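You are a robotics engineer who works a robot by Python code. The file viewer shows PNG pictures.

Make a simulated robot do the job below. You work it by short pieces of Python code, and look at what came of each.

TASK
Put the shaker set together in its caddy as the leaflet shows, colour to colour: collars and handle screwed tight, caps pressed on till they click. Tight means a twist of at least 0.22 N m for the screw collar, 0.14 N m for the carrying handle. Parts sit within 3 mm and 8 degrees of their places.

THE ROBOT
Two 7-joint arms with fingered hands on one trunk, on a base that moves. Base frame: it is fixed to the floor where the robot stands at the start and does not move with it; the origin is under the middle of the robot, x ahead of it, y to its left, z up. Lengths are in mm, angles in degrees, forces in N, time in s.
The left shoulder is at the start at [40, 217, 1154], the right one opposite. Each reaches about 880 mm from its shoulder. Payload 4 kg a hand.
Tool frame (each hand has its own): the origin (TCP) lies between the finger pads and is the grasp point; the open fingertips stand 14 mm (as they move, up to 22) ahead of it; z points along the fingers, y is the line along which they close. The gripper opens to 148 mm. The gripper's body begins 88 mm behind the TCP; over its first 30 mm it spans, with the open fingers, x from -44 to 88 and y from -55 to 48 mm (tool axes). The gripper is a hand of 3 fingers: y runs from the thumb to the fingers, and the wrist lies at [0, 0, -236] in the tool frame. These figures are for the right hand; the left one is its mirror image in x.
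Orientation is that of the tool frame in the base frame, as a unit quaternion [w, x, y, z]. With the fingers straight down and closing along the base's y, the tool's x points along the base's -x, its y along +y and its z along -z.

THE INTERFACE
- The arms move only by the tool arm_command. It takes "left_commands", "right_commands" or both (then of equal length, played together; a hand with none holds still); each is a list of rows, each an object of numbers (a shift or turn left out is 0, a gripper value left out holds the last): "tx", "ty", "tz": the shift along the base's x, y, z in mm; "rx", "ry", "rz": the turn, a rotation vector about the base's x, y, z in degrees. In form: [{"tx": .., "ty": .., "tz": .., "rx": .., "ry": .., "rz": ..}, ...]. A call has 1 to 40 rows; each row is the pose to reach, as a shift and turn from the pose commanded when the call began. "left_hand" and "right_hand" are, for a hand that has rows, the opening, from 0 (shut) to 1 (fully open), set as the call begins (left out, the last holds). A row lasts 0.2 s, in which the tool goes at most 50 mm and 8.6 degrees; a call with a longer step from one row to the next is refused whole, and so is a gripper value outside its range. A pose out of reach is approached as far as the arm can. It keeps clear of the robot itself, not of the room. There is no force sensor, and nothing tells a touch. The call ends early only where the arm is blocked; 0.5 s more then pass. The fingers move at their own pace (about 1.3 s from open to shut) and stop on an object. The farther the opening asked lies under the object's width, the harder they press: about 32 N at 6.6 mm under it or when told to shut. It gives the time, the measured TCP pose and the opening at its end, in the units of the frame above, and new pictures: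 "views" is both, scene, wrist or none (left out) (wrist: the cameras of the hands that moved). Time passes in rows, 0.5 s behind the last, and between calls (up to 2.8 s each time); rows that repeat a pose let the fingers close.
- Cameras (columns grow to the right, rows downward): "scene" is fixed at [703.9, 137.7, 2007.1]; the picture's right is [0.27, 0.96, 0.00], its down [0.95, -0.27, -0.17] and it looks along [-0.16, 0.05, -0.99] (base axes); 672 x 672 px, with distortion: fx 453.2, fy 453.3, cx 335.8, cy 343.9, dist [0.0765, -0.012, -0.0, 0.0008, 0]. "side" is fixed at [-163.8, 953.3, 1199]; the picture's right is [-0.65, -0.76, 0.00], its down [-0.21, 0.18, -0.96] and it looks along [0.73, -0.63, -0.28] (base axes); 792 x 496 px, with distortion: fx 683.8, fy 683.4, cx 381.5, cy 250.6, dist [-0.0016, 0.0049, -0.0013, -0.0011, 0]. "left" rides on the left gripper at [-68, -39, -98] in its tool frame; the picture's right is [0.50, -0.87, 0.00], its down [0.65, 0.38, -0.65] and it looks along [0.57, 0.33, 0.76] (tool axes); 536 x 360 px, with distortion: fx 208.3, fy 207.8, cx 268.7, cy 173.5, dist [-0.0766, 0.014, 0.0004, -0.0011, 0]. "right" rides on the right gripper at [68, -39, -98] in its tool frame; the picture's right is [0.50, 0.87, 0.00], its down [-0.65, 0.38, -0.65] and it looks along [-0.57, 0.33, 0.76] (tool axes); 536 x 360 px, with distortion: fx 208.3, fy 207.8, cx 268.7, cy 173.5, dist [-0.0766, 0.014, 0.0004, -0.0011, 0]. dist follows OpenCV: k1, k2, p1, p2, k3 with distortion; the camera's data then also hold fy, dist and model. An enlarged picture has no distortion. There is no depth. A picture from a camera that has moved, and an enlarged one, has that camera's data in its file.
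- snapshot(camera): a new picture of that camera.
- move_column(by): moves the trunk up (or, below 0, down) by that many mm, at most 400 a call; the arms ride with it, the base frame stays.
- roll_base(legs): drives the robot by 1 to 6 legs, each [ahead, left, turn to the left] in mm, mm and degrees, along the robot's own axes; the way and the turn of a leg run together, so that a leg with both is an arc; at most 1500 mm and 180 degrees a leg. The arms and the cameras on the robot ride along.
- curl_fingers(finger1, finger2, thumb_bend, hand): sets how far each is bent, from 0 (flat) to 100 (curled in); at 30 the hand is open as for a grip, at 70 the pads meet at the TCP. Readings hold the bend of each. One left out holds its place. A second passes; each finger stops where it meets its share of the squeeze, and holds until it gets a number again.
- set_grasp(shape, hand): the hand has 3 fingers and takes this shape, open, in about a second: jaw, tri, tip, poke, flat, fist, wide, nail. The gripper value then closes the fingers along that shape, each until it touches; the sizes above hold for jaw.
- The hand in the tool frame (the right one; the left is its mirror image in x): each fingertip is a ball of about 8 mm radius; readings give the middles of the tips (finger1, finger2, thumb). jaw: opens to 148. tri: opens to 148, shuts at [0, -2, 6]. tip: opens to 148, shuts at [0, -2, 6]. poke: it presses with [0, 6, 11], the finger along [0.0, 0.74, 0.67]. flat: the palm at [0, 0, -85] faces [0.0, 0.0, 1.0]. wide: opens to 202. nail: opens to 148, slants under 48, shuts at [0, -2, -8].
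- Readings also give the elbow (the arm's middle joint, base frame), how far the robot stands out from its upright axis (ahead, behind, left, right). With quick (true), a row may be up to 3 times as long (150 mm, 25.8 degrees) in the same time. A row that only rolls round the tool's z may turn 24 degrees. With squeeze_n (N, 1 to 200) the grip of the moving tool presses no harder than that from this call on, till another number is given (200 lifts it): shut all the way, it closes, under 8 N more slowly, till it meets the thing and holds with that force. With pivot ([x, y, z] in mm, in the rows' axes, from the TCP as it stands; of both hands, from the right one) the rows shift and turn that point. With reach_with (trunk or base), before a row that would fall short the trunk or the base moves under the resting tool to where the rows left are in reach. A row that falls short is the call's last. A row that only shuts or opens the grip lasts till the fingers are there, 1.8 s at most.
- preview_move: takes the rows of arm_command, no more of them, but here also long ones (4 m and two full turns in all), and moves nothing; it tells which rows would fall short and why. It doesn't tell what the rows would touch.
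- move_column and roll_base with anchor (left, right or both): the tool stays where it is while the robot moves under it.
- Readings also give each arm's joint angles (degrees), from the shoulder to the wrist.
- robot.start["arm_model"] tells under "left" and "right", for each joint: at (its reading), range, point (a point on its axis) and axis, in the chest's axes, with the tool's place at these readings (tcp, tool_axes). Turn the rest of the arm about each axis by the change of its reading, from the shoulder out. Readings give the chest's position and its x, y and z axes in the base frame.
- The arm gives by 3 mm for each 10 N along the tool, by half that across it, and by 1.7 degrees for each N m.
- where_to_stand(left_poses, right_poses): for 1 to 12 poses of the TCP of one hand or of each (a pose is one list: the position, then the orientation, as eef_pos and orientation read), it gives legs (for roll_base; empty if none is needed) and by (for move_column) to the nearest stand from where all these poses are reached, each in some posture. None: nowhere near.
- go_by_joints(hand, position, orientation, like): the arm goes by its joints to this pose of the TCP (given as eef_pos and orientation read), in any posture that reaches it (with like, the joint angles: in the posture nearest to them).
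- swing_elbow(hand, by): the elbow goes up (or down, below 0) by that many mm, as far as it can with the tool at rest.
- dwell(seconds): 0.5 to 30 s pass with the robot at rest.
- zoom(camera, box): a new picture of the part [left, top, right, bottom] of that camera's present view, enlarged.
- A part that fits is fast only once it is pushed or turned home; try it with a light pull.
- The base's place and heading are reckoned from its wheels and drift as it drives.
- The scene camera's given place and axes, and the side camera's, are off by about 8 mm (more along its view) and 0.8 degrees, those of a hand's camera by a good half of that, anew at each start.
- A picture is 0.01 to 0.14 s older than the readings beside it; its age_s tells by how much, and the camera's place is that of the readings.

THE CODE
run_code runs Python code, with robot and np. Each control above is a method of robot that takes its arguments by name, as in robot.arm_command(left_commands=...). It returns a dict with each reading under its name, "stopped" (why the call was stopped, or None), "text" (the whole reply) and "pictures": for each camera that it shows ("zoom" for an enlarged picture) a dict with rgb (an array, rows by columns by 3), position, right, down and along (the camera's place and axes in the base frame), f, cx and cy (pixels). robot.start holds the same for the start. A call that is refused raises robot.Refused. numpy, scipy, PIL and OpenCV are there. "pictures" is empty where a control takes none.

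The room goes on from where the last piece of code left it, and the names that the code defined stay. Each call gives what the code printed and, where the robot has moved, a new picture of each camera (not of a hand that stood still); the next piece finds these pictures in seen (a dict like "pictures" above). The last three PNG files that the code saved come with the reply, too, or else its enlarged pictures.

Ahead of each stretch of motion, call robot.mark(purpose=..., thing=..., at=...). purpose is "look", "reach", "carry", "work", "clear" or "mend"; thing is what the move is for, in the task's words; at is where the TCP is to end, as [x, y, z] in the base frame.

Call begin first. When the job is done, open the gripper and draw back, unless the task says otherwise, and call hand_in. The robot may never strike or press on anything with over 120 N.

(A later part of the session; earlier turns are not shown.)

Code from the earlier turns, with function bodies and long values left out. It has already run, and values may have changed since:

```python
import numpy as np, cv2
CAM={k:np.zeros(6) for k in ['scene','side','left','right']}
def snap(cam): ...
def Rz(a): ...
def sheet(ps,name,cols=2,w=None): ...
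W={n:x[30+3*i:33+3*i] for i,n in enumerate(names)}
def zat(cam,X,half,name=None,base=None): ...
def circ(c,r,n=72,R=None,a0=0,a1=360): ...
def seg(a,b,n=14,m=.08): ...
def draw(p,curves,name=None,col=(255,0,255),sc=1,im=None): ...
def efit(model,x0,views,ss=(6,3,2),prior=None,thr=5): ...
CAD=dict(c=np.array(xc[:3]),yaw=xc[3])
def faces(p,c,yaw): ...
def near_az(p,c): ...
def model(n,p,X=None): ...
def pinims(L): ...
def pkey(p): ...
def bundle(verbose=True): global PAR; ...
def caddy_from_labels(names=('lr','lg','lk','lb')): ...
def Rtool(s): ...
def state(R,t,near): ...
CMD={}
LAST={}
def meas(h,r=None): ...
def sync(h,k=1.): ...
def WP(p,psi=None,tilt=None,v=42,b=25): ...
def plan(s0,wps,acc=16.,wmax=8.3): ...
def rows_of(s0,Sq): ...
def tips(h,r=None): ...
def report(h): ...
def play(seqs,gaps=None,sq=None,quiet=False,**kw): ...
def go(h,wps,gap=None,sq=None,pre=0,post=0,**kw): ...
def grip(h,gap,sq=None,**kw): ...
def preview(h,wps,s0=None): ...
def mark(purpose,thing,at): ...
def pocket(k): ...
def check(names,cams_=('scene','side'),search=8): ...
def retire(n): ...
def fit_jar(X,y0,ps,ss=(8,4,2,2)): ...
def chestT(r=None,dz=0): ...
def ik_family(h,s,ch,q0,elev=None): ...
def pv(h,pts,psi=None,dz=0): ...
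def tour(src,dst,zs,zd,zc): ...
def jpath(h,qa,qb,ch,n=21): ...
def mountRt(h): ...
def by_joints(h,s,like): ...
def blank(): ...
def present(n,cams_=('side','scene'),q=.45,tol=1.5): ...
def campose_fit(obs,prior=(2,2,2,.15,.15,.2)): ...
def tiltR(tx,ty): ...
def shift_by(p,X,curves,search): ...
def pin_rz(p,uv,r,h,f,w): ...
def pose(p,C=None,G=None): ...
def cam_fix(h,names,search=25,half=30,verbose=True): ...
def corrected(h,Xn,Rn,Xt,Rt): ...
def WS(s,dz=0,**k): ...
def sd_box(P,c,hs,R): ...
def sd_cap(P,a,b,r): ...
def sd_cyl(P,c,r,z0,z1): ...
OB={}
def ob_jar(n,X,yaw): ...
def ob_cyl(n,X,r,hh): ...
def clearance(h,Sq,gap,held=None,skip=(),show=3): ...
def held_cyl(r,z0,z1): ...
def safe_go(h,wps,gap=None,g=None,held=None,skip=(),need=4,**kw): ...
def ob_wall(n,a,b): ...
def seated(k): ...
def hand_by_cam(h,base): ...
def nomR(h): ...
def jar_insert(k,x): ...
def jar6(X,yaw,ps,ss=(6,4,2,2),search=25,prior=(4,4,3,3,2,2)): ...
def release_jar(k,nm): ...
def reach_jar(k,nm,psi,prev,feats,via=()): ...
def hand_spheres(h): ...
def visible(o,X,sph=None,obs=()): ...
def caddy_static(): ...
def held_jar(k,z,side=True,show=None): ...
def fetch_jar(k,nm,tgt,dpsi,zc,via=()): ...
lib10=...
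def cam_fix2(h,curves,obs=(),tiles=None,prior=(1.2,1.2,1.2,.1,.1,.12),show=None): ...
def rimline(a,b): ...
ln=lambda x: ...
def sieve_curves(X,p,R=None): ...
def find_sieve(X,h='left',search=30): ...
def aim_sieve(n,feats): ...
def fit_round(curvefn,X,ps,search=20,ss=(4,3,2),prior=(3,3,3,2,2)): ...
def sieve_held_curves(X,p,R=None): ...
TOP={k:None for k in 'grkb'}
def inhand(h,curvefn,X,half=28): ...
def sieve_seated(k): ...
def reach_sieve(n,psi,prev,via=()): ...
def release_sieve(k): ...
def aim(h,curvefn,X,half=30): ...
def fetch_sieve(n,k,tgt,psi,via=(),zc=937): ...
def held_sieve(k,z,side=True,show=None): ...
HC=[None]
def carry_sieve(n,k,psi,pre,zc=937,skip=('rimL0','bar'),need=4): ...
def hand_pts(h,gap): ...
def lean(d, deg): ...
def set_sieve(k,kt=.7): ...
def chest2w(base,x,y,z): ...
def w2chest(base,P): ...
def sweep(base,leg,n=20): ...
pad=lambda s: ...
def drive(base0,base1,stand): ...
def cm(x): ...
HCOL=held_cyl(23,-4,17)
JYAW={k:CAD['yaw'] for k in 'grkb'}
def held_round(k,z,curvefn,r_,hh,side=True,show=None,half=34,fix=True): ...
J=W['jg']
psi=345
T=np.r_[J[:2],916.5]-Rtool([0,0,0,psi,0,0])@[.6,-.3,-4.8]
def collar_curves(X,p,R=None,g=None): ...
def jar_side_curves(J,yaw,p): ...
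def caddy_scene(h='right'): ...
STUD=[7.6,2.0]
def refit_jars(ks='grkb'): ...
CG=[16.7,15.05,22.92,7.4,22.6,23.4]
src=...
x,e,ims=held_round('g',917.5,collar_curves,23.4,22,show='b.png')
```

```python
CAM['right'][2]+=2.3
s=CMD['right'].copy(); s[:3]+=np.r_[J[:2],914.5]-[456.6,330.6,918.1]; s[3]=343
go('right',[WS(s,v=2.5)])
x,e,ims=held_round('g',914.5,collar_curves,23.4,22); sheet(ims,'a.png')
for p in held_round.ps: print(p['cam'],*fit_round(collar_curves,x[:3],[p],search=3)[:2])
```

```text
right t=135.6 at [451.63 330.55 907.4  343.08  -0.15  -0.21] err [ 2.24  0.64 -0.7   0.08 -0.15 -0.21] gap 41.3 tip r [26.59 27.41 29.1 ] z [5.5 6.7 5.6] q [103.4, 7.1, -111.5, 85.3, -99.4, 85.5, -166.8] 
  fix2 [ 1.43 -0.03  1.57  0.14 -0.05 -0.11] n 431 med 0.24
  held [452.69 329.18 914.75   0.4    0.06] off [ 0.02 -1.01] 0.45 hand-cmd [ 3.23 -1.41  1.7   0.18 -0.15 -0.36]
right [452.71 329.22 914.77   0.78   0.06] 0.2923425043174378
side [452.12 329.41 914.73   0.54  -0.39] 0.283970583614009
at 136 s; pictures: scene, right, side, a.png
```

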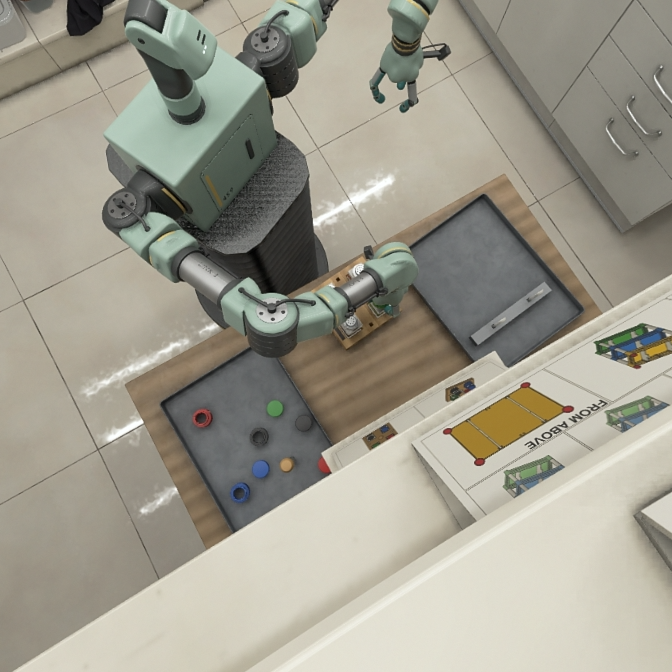

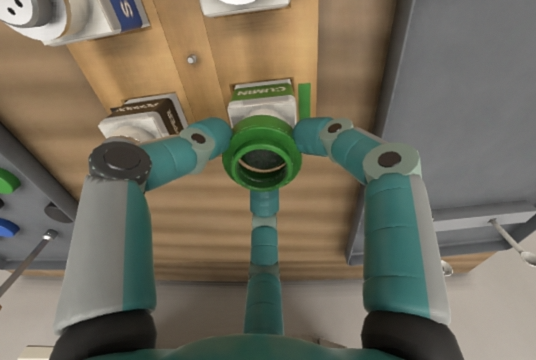

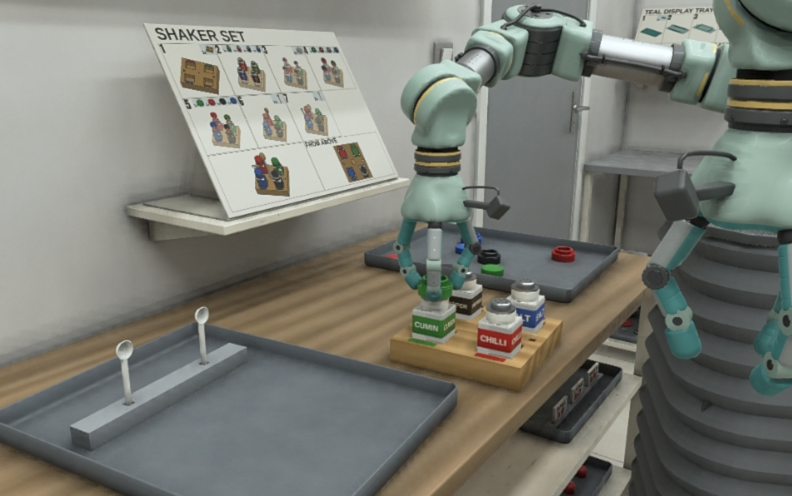

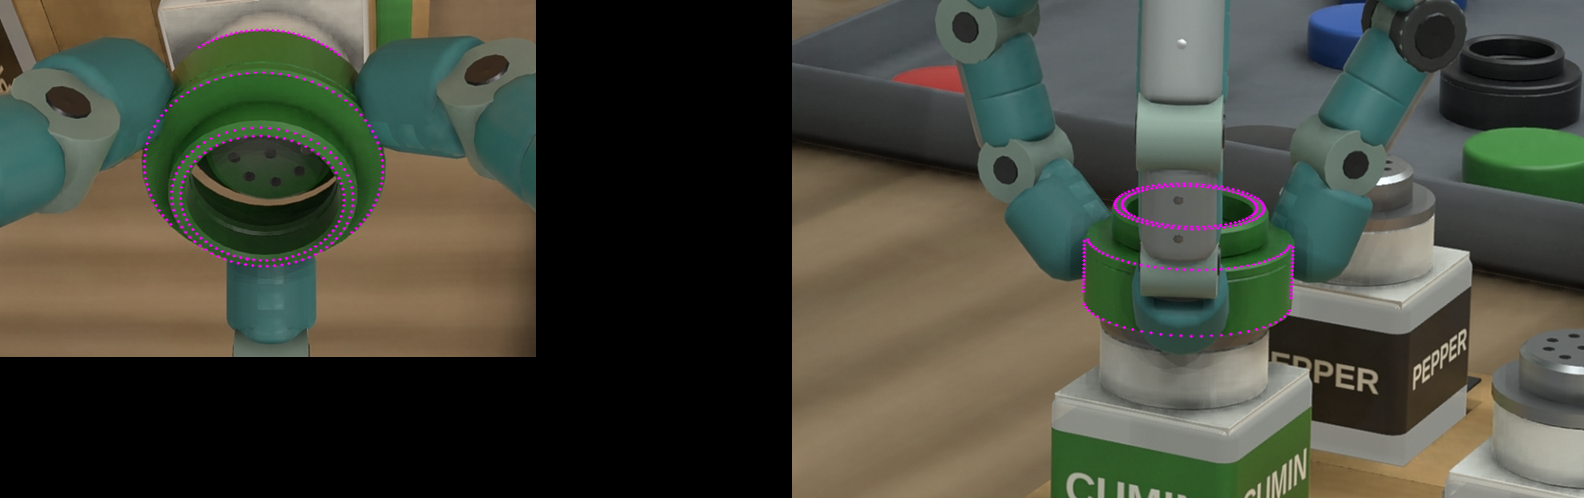

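```python
s=CMD['right'].copy(); s[1]+=.9
go('right',[WS(s,-1.5,v=2,b=.7),WS(s,-9,v=4,b=1),WS(s,-11.5,v=1.5)])
x,e,ims=held_round('g',904,collar_curves,23.4,22); sheet(ims,'a.png')
```

```text
right t=137.0 at [450.64 332.26 902.4  343.08   0.19  -0.26] err [ 1.25  1.44  5.8   0.08  0.19 -0.26] gap 41.6 tip r [27.04 28.   29.1 ] z [4.8 6.3 5.6] q [102.5, 7.0, -111.7, 85.2, -100.0, 84.5, -166.2] 
  fix2 [ 0.93 -2.64  3.59  0.06 -0.1  -0.1 ] n 409 med 0.24
  held [452.07 328.52 908.69   1.47  -1.37] off [-0.59 -1.67] 0.56 hand-cmd [ 2.47 -2.07  6.31  0.26  0.4  -0.45]
at 137 s; pictures: scene, right, side, a.png
```

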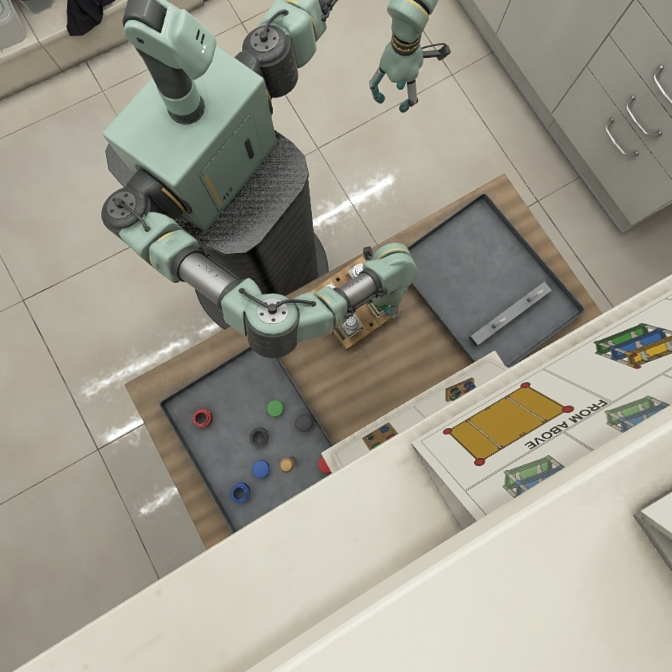

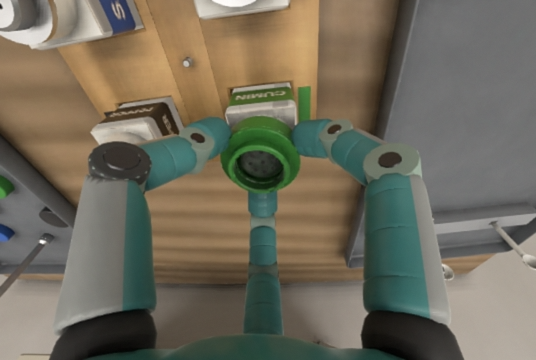

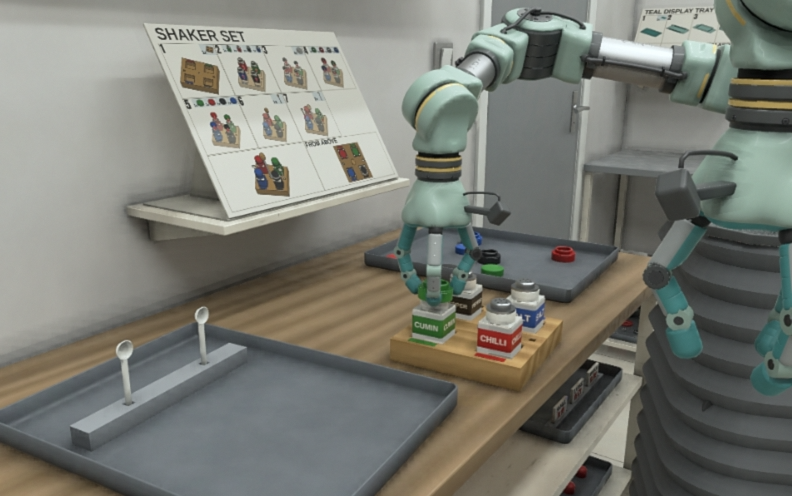

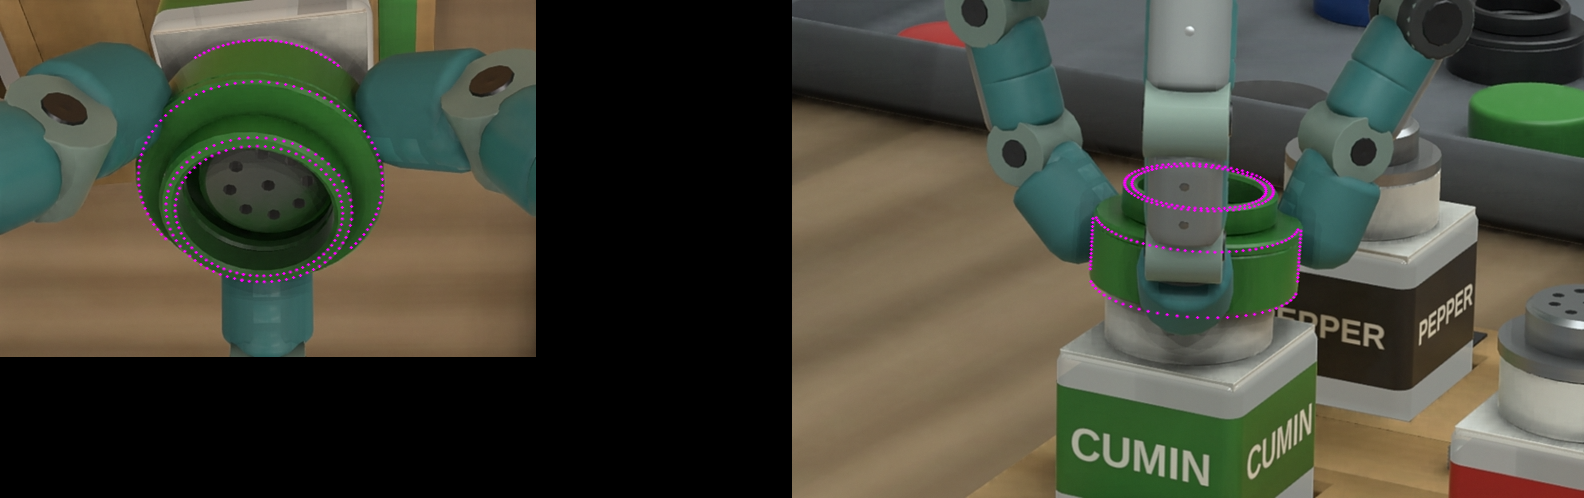

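```python
s=CMD['right'].copy(); s[0]+=.8; s[1]+=1.5
go('right',[WS(s,3,v=1.8,b=.5),WS(s,1.5,v=1)])
x,e,ims=held_round('g',906,collar_curves,23.4,22); sheet(ims,'a.png')
```

```text
right t=138.2 at [451.45 332.35 899.1  343.08  -0.23   0.03] err [ 1.25  0.04  1.    0.08 -0.23  0.03] gap 41.3 tip r [27.51 27.61 29.1 ] z [6.2 6.7 5.6] q [102.3, 6.7, -111.9, 84.4, -99.8, 84.8, -166.9] 
  fix2 [ 0.62 -0.96  2.67  0.07 -0.09  0.05] n 337 med 0.25
  held [453.71 331.09 904.96  -0.05   0.28] off [1.04 0.9 ] 0.4 hand-cmd [ 3.42 -1.98  1.75  0.24 -0.1  -0.24]
at 138 s; pictures: scene, side, a.png
```

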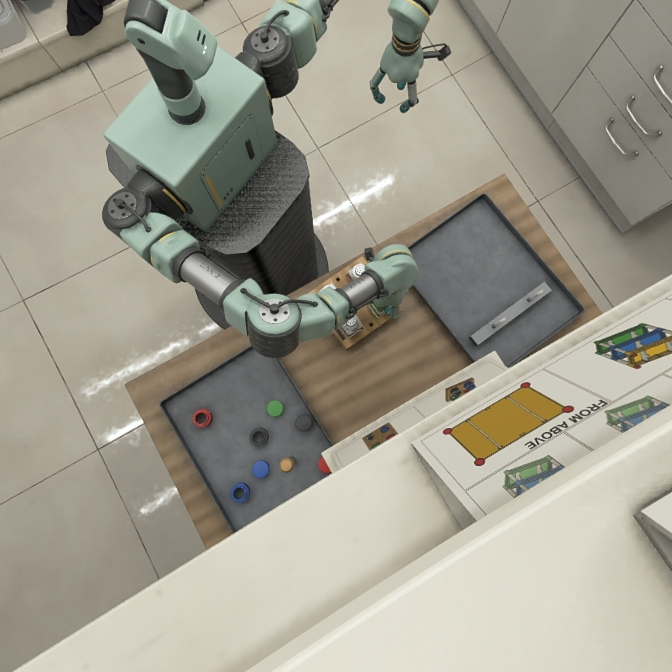

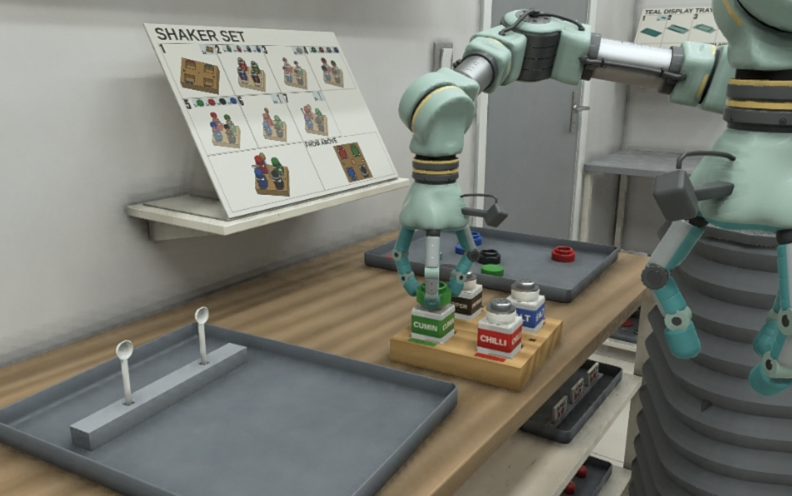

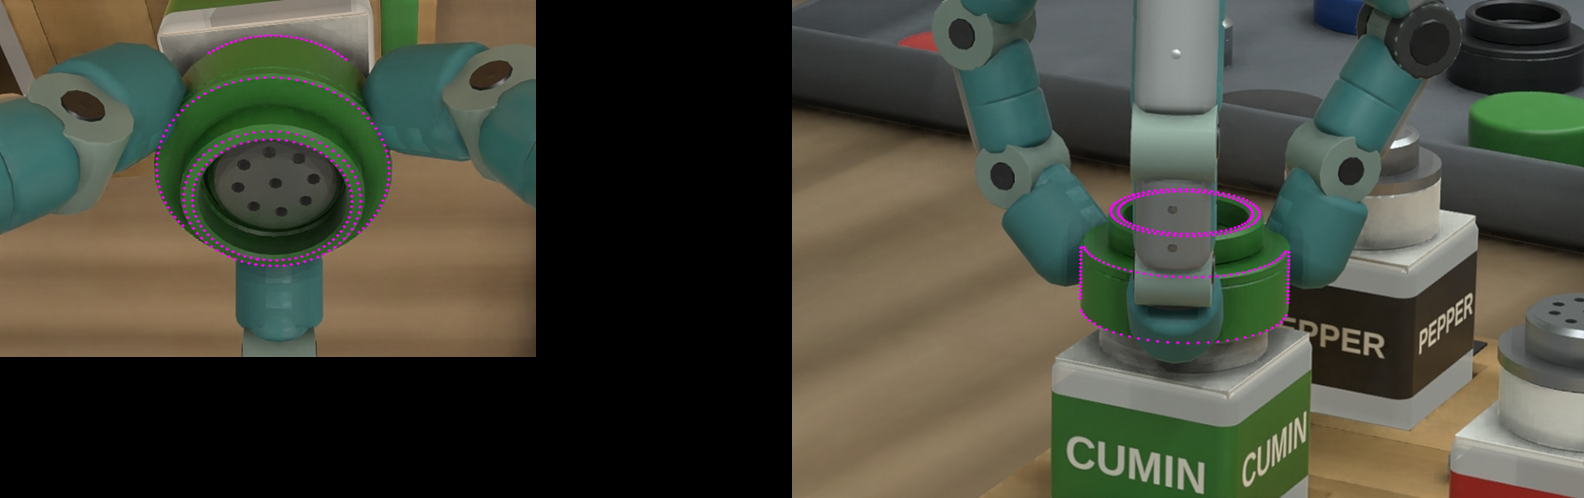

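```python
def twist(h,dpsi,dz,step=15.,dxy=(0,0),sq=None,z_first=0,**kw):
    n=int(np.ceil(abs(dpsi)/step))+1; w=np.ones(n); w[0]=w[-1]=.5
    if n<=2: w=np.ones(n)
    f=np.cumsum(w)/w.sum(); s0=CMD[h]; Sq=np.tile(s0,(n,1)); Sq[:,3]+=dpsi*f; Sq[:,2]+=dz*f+z_first*np.minimum(1,(np.arange(n)+1)/2); Sq[:,0]+=dxy[0]*f; Sq[:,1]+=dxy[1]*f
    try: return play({h:Sq},None,sq,**kw)
    except robot.Refused as ex:
        print('refused:',str(ex)[:150]); return play({h:Sq},None,sq,quick=True,**kw)
def look_screw(k,z,**kw):
    x,e,ims=held_round(k,z,collar_curves,23.4,22,**kw); q=LAST['r']['right_joint angles']
    print('  psi cmd',round(CMD['right'][3],1),'lag reading',round(meas('right')[3]-CMD['right'][3],2),'lag cam',round(HC[0][3],2),'q7',q[6],'top',round(x[2],2)); return x,ims
mark('work','green screw collar',CMD['right'][:3]-[0,0,4])
twist('right',-120,-1.2,dxy=(-.5,-.5),z_first=-1.5)
x,ims=look_screw('g',903.5); sheet(ims,'a.png'); refit_jars('g')
```

```text
right t=140.5 at [452.83 330.55 898.2  223.07  -0.15   0.07] err [ 3.14 -1.27  2.8   0.07 -0.15  0.07] gap 41.3 tip r [27.51 27.61 28.4 ] z [6.2 6.7 4.9] q [98.6, 8.1, -106.2, 84.5, -106.7, 90.7, -48.2] 
  fix2 [-0.79  2.35  2.37 -0.01  0.    0.56] n 866 med 0.24
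  held [452.88 331.02 904.05  -0.79  -0.52] off [0.21 0.83] 0.29 hand-cmd [ 2.03 -0.05  3.29  0.83 -0.32  0.01]
  psi cmd 223.0 lag reading 0.07 lag cam 0.83 q7 -48.2 top 904.05
 jar g [18.47  0.77  0.08 -0.3 ] 0.18
at 140 s; pictures: scene, right, side, a.png
```

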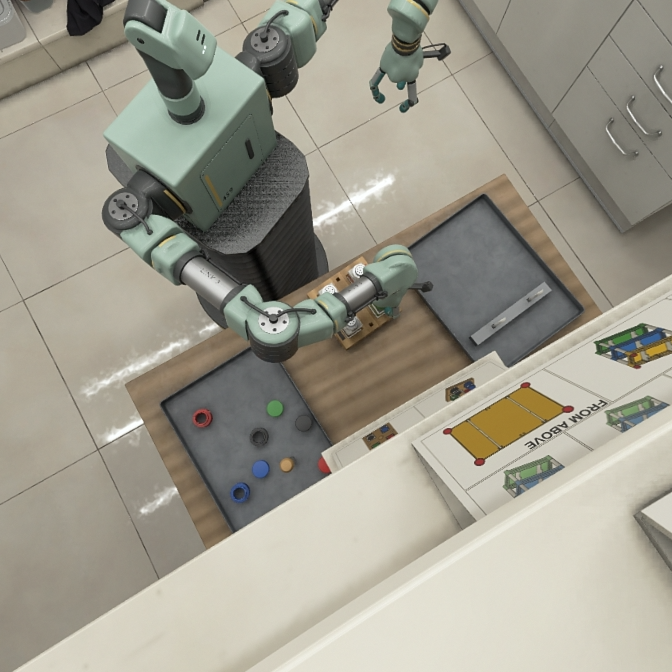

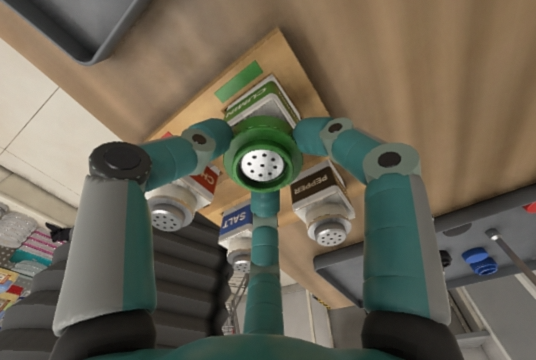

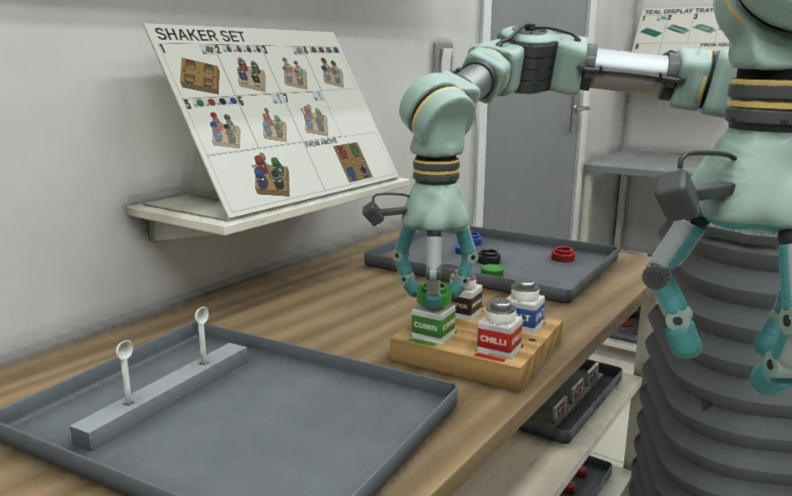

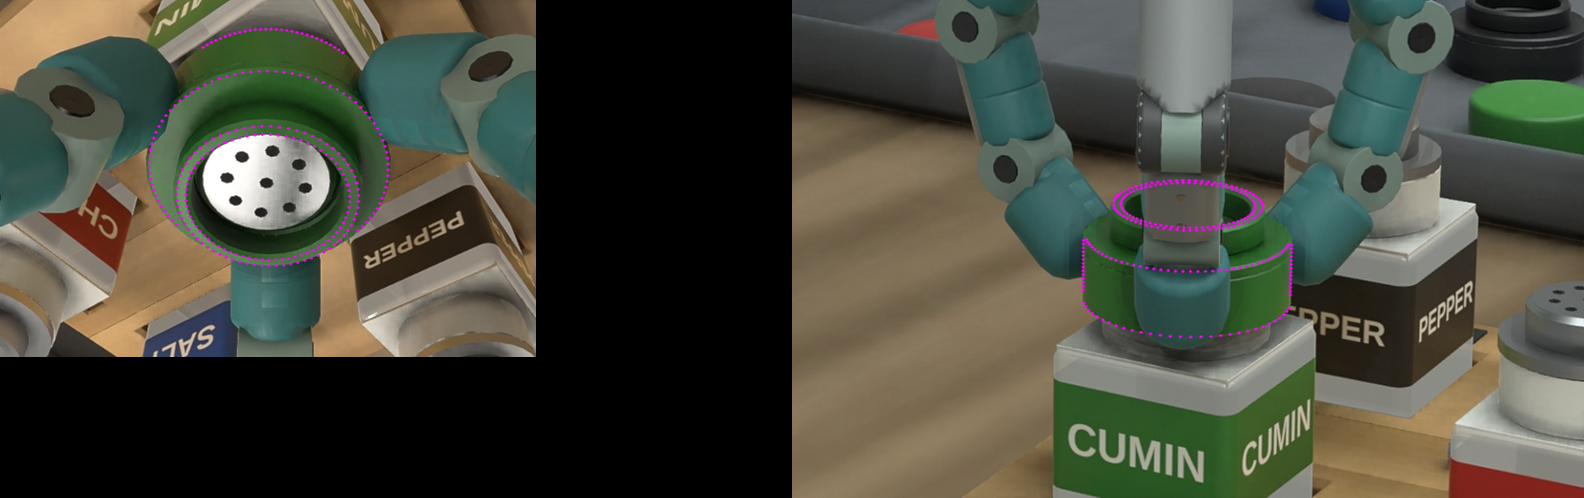

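```python
def caddy_pose():
    """caddy's place from the fixed cameras' visible edges"""
    ps=[zat('side',CAD['c'],75),zat('scene',CAD['c'],110)]; occ=[OB[a+q] for q in 'grkb' for a in('j','top','fl')]
    c0=CAD['c'].copy(); y0=CAD['yaw']; cur=caddy_static(); R=Rz(y0)
    for sx,sy in [(1,1),(-1,1),(-1,-1)]: cur.append(seg(c0+R@[92*sx,92*sy,0],c0+R@[92*sx,92*sy,-30],14,.1))
    vs=[]; items=[]
    for p in ps:
        idx=[]
        for i,c in enumerate(cur):
            if p['cam']=='scene' and i>=len(cur)-3: continue
            v=visible(pose(p)[1],c,None,occ)
            if v.sum()>3: idx.append(len(items)); items.append(c[v]-c0)
        vs.append((p,idx))
    m=lambda x:[q@Rz(x[2]).T+c0+[x[0],x[1],0] for q in items]
    x,e,n=efit(m,[0,0,0],vs,ss=(6,3,2),prior=[5,5,5],thr=7); print('  caddy moved',x,round(e,2),n); caddy_pose.ims=[draw(p,[m(x)[i] for i in idx]) for p,idx in vs]; return x
cp=caddy_pose(); sheet(caddy_pose.ims,'b.png')
twist('right',-130,-1.0)
x,ims=look_screw('g',903); sheet(ims,'a.png'); refit_jars('g'); cp=caddy_pose()
```

```text
caddy moved [ 0.01 -0.25 -0.04] 0.27 508
right t=142.9 at [450.93 330.46 897.8   93.04  -0.08  -0.24] err [ 1.24 -1.36  3.4   0.04 -0.08 -0.24] gap 41.4 tip r [27.51 27.61 28.4 ] z [6.2 6.7 4.9] q [90.1, 9.5, -93.9, 84.8, -122.6, 104.3, 77.5] 
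  fix2 [ 2.6   1.74  0.97 -0.03 -0.01  0.36] n 335 med 0.24
  held [452.82 331.   903.01  -0.51  -0.58] off [0.15 0.81] 0.39 hand-cmd [ 4.67 -0.52  3.15  0.4  -0.07 -0.18]
  psi cmd 93.0 lag reading 0.04 lag cam 0.4 q7 77.5 top 903.01
 jar g [18.18  0.68  0.09 -0.19] 0.17
  caddy moved [-0.   -0.22 -0.06] 0.26 481
at 143 s; pictures: scene, right, side, b.png, a.png
```

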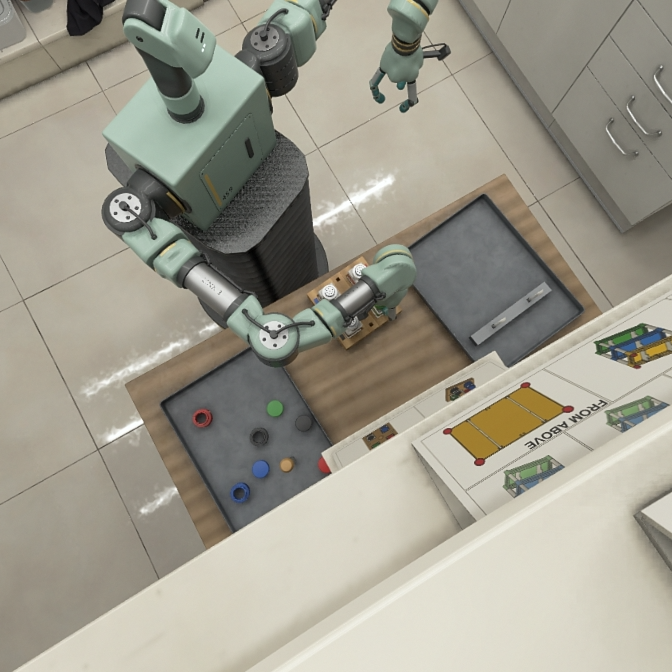

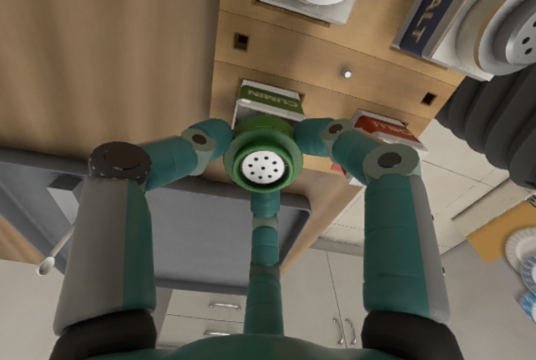

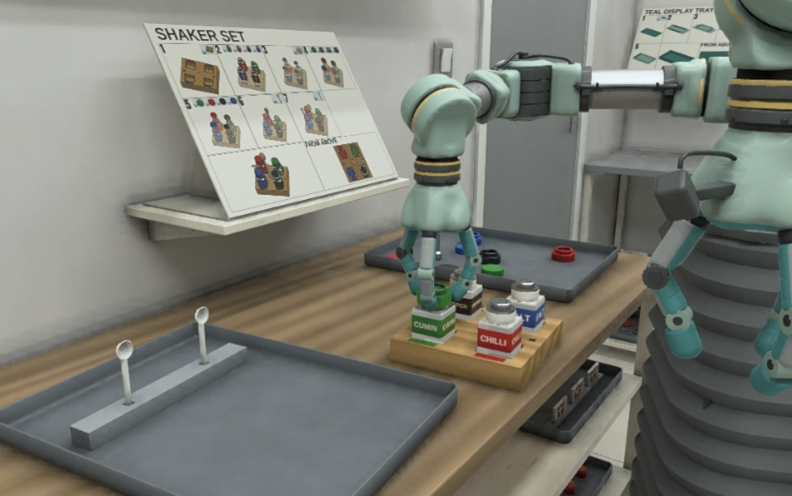

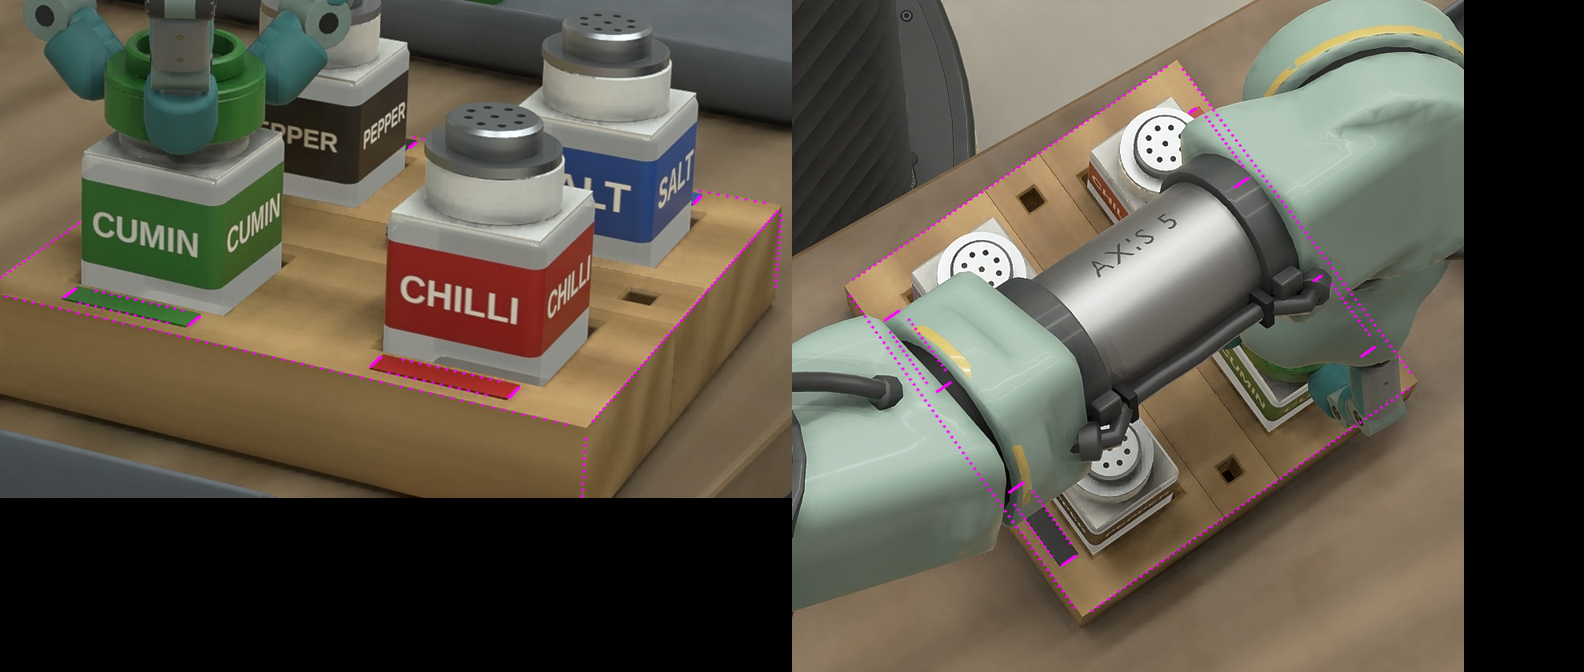

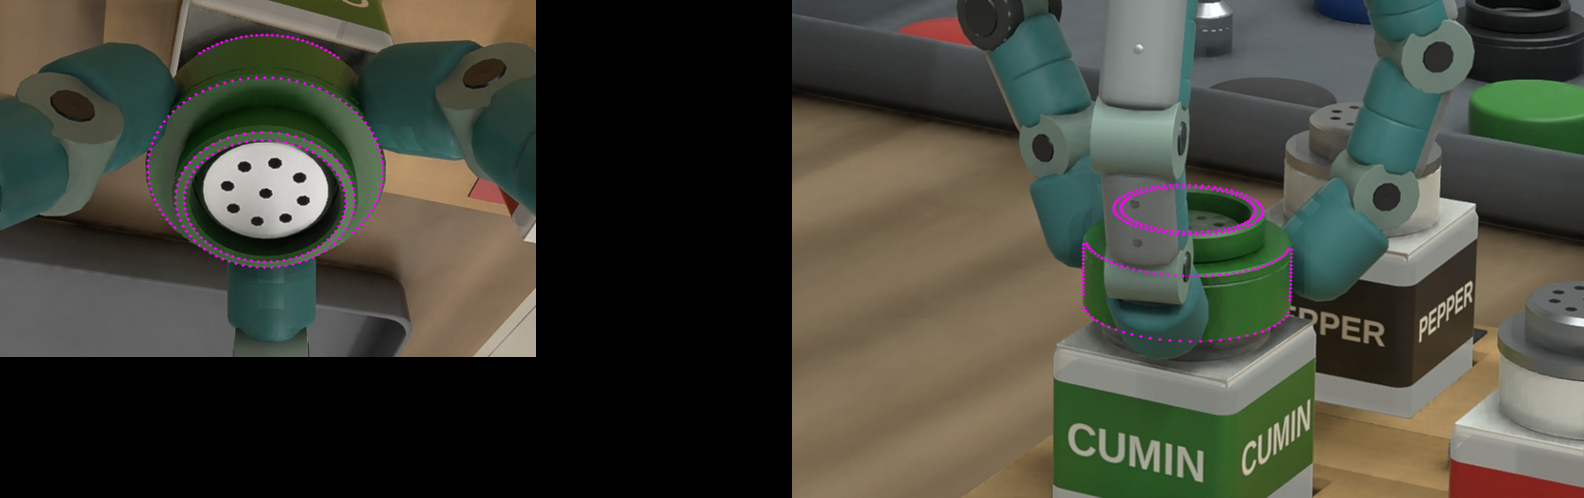

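```python
def lag(h='right'): return meas(h)[3]-CMD[h][3]
for i in range(4):
    if LAST['r']['right_joint angles'][6]>150: break
    twist('right',-22,-.18,step=11)
    x,ims=look_screw('g',902.7); refit_jars('g'); cp=caddy_pose()
    if lag()>.33 or abs(cp[2])>.3: break
sheet(ims,'a.png')
```

```text
right t=143.9 at [451.13 330.26 897.5   70.76  -0.25  -0.04] err [ 1.44 -1.56  3.28 -0.24 -0.25 -0.04] gap 41.6 tip r [27.51 27.61 28.4 ] z [6.2 6.7 4.9] q [88.4, 9.6, -91.4, 84.7, -125.6, 107.1, 98.2] 
  fix2 [3.61 1.43 1.88 0.18 0.01 0.31] n 387 med 0.24
  held [453.06 330.68 902.75  -0.26  -0.12] off [0.39 0.49] 0.29 hand-cmd [ 4.84 -1.35  3.07  0.24  0.02 -0.02]
  psi cmd 71.0 lag reading -0.24 lag cam 0.24 q7 98.2 top 902.75
 jar g [17.84  0.51  0.09 -0.03] 0.14
  caddy moved [-0.02 -0.15 -0.06] 0.26 490
right t=144.9 at [450.03 330.56 895.4   48.82  -0.06  -0.15] err [ 0.34 -1.25  1.36 -0.18 -0.06 -0.15] gap 41.6 tip r [27.51 27.61 28.4 ] z [6.2 6.7 4.9] q [86.2, 9.5, -87.8, 84.8, -130.3, 111.3, 117.9] 
  fix2 [2.49 0.93 1.07 0.03 0.12 0.35] n 321 med 0.25
  held [453.19 330.79 902.59  -0.15   0.23] off [0.53 0.6 ] 0.32 hand-cmd [ 4.66 -1.71  3.04  0.31  0.07 -0.09]
  psi cmd 49.0 lag reading -0.18 lag cam 0.31 q7 117.9 top 902.59
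 jar g [17.85  0.54  0.1  -0.12] 0.13
  caddy moved [-0.03 -0.14 -0.07] 0.26 482
right t=145.9 at [450.13 330.36 895.2   26.82   0.05  -0.22] err [ 0.44 -1.45  1.34 -0.18  0.05 -0.22] gap 41.7 tip r [27.01 27.61 28.4 ] z [6.3 6.7 4.9] q [84.3, 9.6, -84.9, 85.1, -134.3, 114.6, 138.2] 
  fix2 [ 2.99 -1.14  1.86 -0.12  0.04  0.42] n 376 med 0.25
  held [453.29 330.42 902.26  -0.41   0.  ] off [0.63 0.23] 0.41 hand-cmd [ 4.43 -2.4   2.74  0.32  0.03 -0.27]
  psi cmd 27.0 lag reading -0.18 lag cam 0.32 q7 138.2 top 902.26
 jar g [17.74  0.37  0.11 -0.03] 0.14
  caddy moved [-0.02 -0.15 -0.07] 0.26 485
right t=146.9 at [450.33 330.56 894.9    4.79  -0.33  -0.24] err [ 0.64 -1.26  1.22 -0.21 -0.33 -0.24] gap 41.6 tip r [28.3  27.61 28.4 ] z [6.5 6.7 4.9] q [82.4, 9.2, -82.0, 84.9, -138.4, 118.3, 157.8] 
  fix2 [ 1.88 -2.05  1.97 -0.06 -0.07  0.2 ] n 453 med 0.25
  held [453.27 330.34 902.04  -0.32   0.21] off [0.6  0.14] 0.43 hand-cmd [ 3.99 -2.69  2.72  0.25 -0.08 -0.34]
  psi cmd 5.0 lag reading -0.21 lag cam 0.25 q7 157.8 top 902.04
 jar g [17.55  0.19  0.08  0.01] 0.17
  caddy moved [-0.01 -0.18 -0.08] 0.26 475
at 147 s; pictures: scene, right, side, a.png
```

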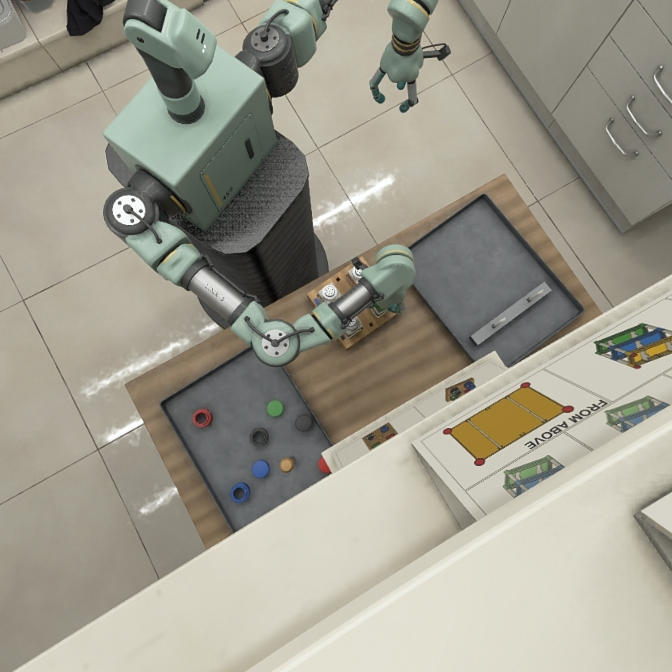

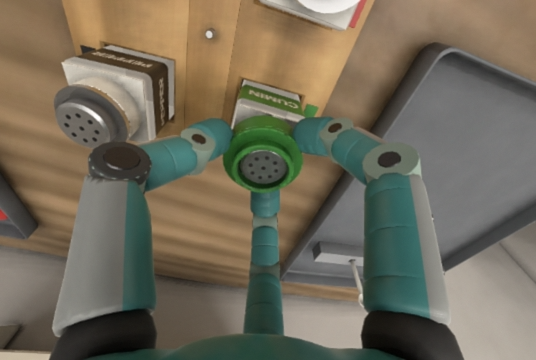

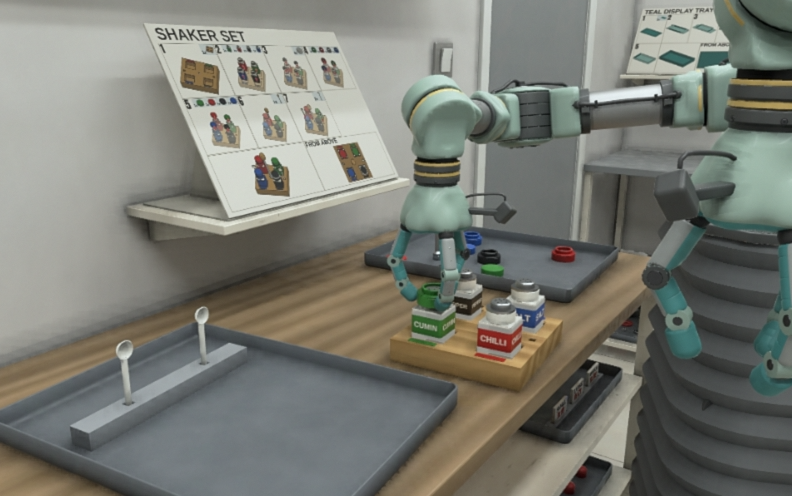

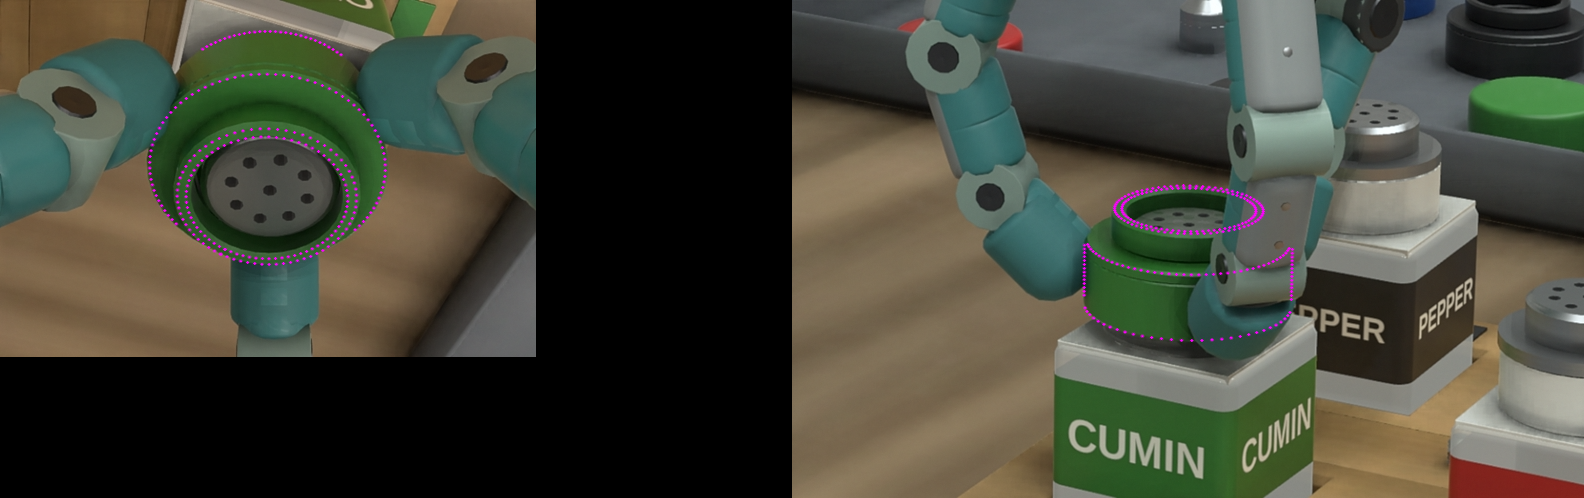

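```python
def rewind(h,dpsi,gap,dz=0,dxy=(0,0)):
    n=int(np.ceil(dpsi/23.))+1; w=np.ones(n); w[0]=w[-1]=.5; f=np.r_[0,np.cumsum(w)/w.sum()]
    Sq=np.tile(CMD[h],(n+1,1)); Sq[:,3]+=dpsi*f; Sq[:,2]+=dz*f; Sq[:,0]+=dxy[0]*f; Sq[:,1]+=dxy[1]*f
    return play({h:Sq},{h:gap})
rewind('right',260,60,dz=1.0)
x,ims=look_screw('g',902); refit_jars('g')
grip('right',0,sq=12)
twist('right',-70,-.6,z_first=-1.0)
x,ims=look_screw('g',901.5); refit_jars('g'); cp=caddy_pose()
for i in range(8):
    if lag()>.3 or abs(cp[2])>.3: break
    twist('right',-20,-.17,step=10)
    x,ims=look_screw('g',x[2]-.15); refit_jars('g'); cp=caddy_pose()
sheet(ims,'a.png')
```

```text
right t=151.1 at [452.05 332.35 894.9  265.1   -0.16   0.01] err [ 2.35  0.53  0.22  0.1  -0.16  0.01] gap 59.8 tip r [38.89 37.46 37.5 ] z [5.8 6.2 6. ] q [100.3, 7.5, -109.1, 84.6, -103.4, 87.7, -89.4] 
  fix2 [-0.09  0.96  1.25  0.02 -0.15 -0.21] n 837 med 0.24
  held [453.39 329.94 901.93   0.03  -0.15] off [ 0.72 -0.25] 0.31 hand-cmd [ 1.93 -1.19  1.6   0.14 -0.27 -0.19]
  psi cmd 265.0 lag reading 0.1 lag cam 0.14 q7 -89.4 top 901.93
 jar g [17.49  0.14  0.04  0.06] 0.2
right t=152.3 at [452.24 331.55 895.   265.01  -0.25  -0.07] err [ 2.55 -0.27  0.32  0.01 -0.25 -0.07] gap 42.9 tip r [27.9  28.74 29.  ] z [6.4 4.9 5.2] q [100.3, 7.5, -109.0, 84.7, -103.4, 87.7, -89.2] 
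right t=154.0 at [452.14 331.95 894.6  195.04  -0.16   0.33] err [ 2.45  0.13  1.52  0.04 -0.16  0.33] gap 43.0 tip r [28.06 28.74 29.  ] z [5.6 4.9 5.2] q [96.5, 8.7, -103.7, 84.7, -110.0, 93.1, -20.6] 
  fix2 [ 0.46  2.76  2.18 -0.02 -0.07  0.51] n 1049 med 0.24
  held [452.93 330.43 901.73   0.06  -0.2 ] off [0.27 0.24] 0.32 hand-cmd [ 2.94  0.29  1.92  0.69 -0.24  0.2 ]
  psi cmd 195.0 lag reading 0.04 lag cam 0.69 q7 -20.6 top 901.73
 jar g [17.8   0.41  0.07 -0.08] 0.19
  caddy moved [-0.02 -0.16 -0.06] 0.26 499
right t=155.0 at [452.24 331.95 894.4  174.93   0.13   0.22] err [ 2.55  0.13  1.49 -0.07  0.13  0.22] gap 43.0 tip r [28.06 28.74 27.6 ] z [5.6 4.9 4.5] q [95.5, 9.1, -102.2, 85.1, -112.0, 94.4, -0.6] 
  fix2 [-0.52  2.39  1.44  0.03 -0.19  0.24] n 746 med 0.41
  held [452.7  330.44 901.56   0.21  -0.45] off [0.03 0.25] 0.43 hand-cmd [3.32 0.26 1.85 0.29 0.05 0.11]
  psi cmd 175.0 lag reading -0.07 lag cam 0.29 q7 -0.6 top 901.56
 jar g [17.95  0.46  0.09 -0.1 ] 0.2
  caddy moved [-0.03 -0.14 -0.06] 0.25 511
right t=156.1 at [452.74 331.65 893.9  154.81  -0.25  -0.06] err [ 3.05 -0.17  1.16 -0.19 -0.25 -0.06] gap 43.0 tip r [28.06 28.74 27.6 ] z [5.6 4.9 4.5] q [94.5, 9.0, -100.7, 84.6, -113.9, 96.5, 18.5] 
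  fix2 [ 1.85  3.34  3.1  -0.04 -0.14  0.08] n 709 med 0.26
  held [452.12 331.41 900.88   0.09   0.21] off [-0.55  1.22] 0.59 hand-cmd [ 3.97  1.08  2.06  0.03 -0.15  0.14]
  psi cmd 155.0 lag reading -0.19 lag cam 0.03 q7 18.5 top 900.88
 jar g [18.58  1.14  0.05 -0.35] 0.17
  caddy moved [-0.02 -0.15 -0.07] 0.25 515
right t=157.2 at [452.54 331.15 893.5  134.97  -0.36   0.03] err [ 2.85 -0.67  0.93 -0.03 -0.36  0.03] gap 43.0 tip r [28.06 28.74 27.6 ] z [5.6 4.9 4.5] q [93.4, 9.1, -99.0, 84.7, -116.0, 98.4, 37.8] 
  fix2 [ 2.8   3.56  1.78  0.03 -0.07  0.12] n 691 med 0.24
  held [452.79 331.18 901.23  -0.88  -0.37] off [0.12 0.99] 0.3 hand-cmd [ 4.48  0.56  1.82  0.16 -0.21  0.06]
  psi cmd 135.0 lag reading -0.03 lag cam 0.16 q7 37.8 top 901.23
 jar g [18.09  0.62  0.09 -0.17] 0.18
  caddy moved [-0.02 -0.16 -0.07] 0.26 486
right t=158.2 at [452.34 331.15 893.5  114.96  -0.12  -0.19] err [ 2.65 -0.67  1.1  -0.04 -0.12 -0.19] gap 43.0 tip r [28.06 28.74 27.6 ] z [5.6 4.9 4.5] q [92.2, 9.3, -97.2, 84.8, -118.4, 100.5, 57.1] 
  fix2 [ 3.22  3.49  1.64  0.06 -0.02  0.74] n 645 med 0.24
  held [452.9  331.71 901.19  -1.54  -0.29] off [0.24 1.52] 0.46 hand-cmd [ 4.75  0.57  1.87  0.77 -0.11  0.01]
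  psi cmd 115.0 lag reading -0.04 lag cam 0.77 q7 57.1 top 901.19
 jar g [18.69  1.24  0.04 -0.4 ] 0.18
  caddy moved [-0.04 -0.12 -0.07] 0.26 500
right t=159.2 at [451.64 330.95 893.9   95.15  -0.01   0.16] err [ 1.95 -0.86  1.67  0.15 -0.01  0.16] gap 42.9 tip r [28.06 28.33 27.6 ] z [5.6 6.  4.5] q [89.7, 9.6, -93.6, 84.8, -122.7, 104.3, 75.1] 
  fix2 [ 4.24  1.23  1.1   0.02 -0.08  0.68] n 405 med 0.3
  held [452.59 331.39 900.89  -1.4   -0.53] off [-0.07  1.2 ] 0.41 hand-cmd [ 5.06 -0.66  1.74  0.95  0.07  0.1 ]
  psi cmd 95.0 lag reading 0.15 lag cam 0.95 q7 75.1 top 900.89
 jar g [18.43  0.69  0.06 -0.25] 0.19
  caddy moved [-0.03 -0.15 -0.07] 0.25 480
right t=160.3 at [451.64 330.75 893.6   74.84  -0.07   0.09] err [ 1.94 -1.06  1.54 -0.16 -0.07  0.09] gap 42.8 tip r [27.7  28.64 27.6 ] z [6.7 5.7 4.5] q [88.3, 9.7, -91.4, 84.9, -125.7, 106.9, 94.3] 
  fix2 [2.31 0.66 2.53 0.11 0.01 0.22] n 349 med 0.26
  held [452.48 330.89 900.75  -0.5   -0.7 ] off [-0.19  0.7 ] 0.28 hand-cmd [ 4.93 -1.6   2.09  0.09  0.16  0.03]
  psi cmd 75.0 lag reading -0.16 lag cam 0.09 q7 94.3 top 900.75
 jar g [17.93  0.35  0.08 -0.08] 0.19
  caddy moved [-0.02 -0.16 -0.07] 0.26 486
right t=161.3 at [451.14 331.06 893.6   55.17  -0.1   -0.05] err [ 1.45 -0.76  1.71  0.17 -0.1  -0.05] gap 42.8 tip r [28.66 28.64 27.6 ] z [6.  5.7 4.5] q [86.7, 9.6, -89.1, 85.0, -128.8, 109.5, 112.7] 
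  fix2 [3.17 1.09 2.14 0.02 0.17 0.13] n 377 med 0.25
  held [452.69 331.29 900.72  -0.9   -0.2 ] off [0.02 1.1 ] 0.36 hand-cmd [ 4.87 -1.65  2.16  0.43  0.09  0.08]
  psi cmd 55.0 lag reading 0.17 lag cam 0.43 q7 112.7 top 900.72
 jar g [18.31  0.61  0.07 -0.2 ] 0.18
  caddy moved [-0.03 -0.14 -0.07] 0.26 483
right t=162.4 at [451.54 331.15 893.4   35.16  -0.29  -0.21] err [ 1.85 -0.66  1.68  0.16 -0.29 -0.21] gap 43.4 tip r [28.58 28.35 27.6 ] z [5.5 5.6 4.5] q [85.2, 9.4, -86.7, 84.8, -132.1, 112.6, 130.8] 
  fix2 [ 2.13  0.13  2.39 -0.04  0.1   0.1 ] n 292 med 0.23
  held [452.31 330.99 900.62  -0.77  -0.45] off [-0.36  0.8 ] 0.32 hand-cmd [ 4.79 -2.04  1.94  0.57 -0.06 -0.08]
  psi cmd 35.0 lag reading 0.16 lag cam 0.57 q7 130.8 top 900.62
 jar g [17.77  0.23  0.06 -0.03] 0.27
  caddy moved [-0.03 -0.15 -0.07] 0.25 485
at 162 s; pictures: scene, right, side, a.png
```

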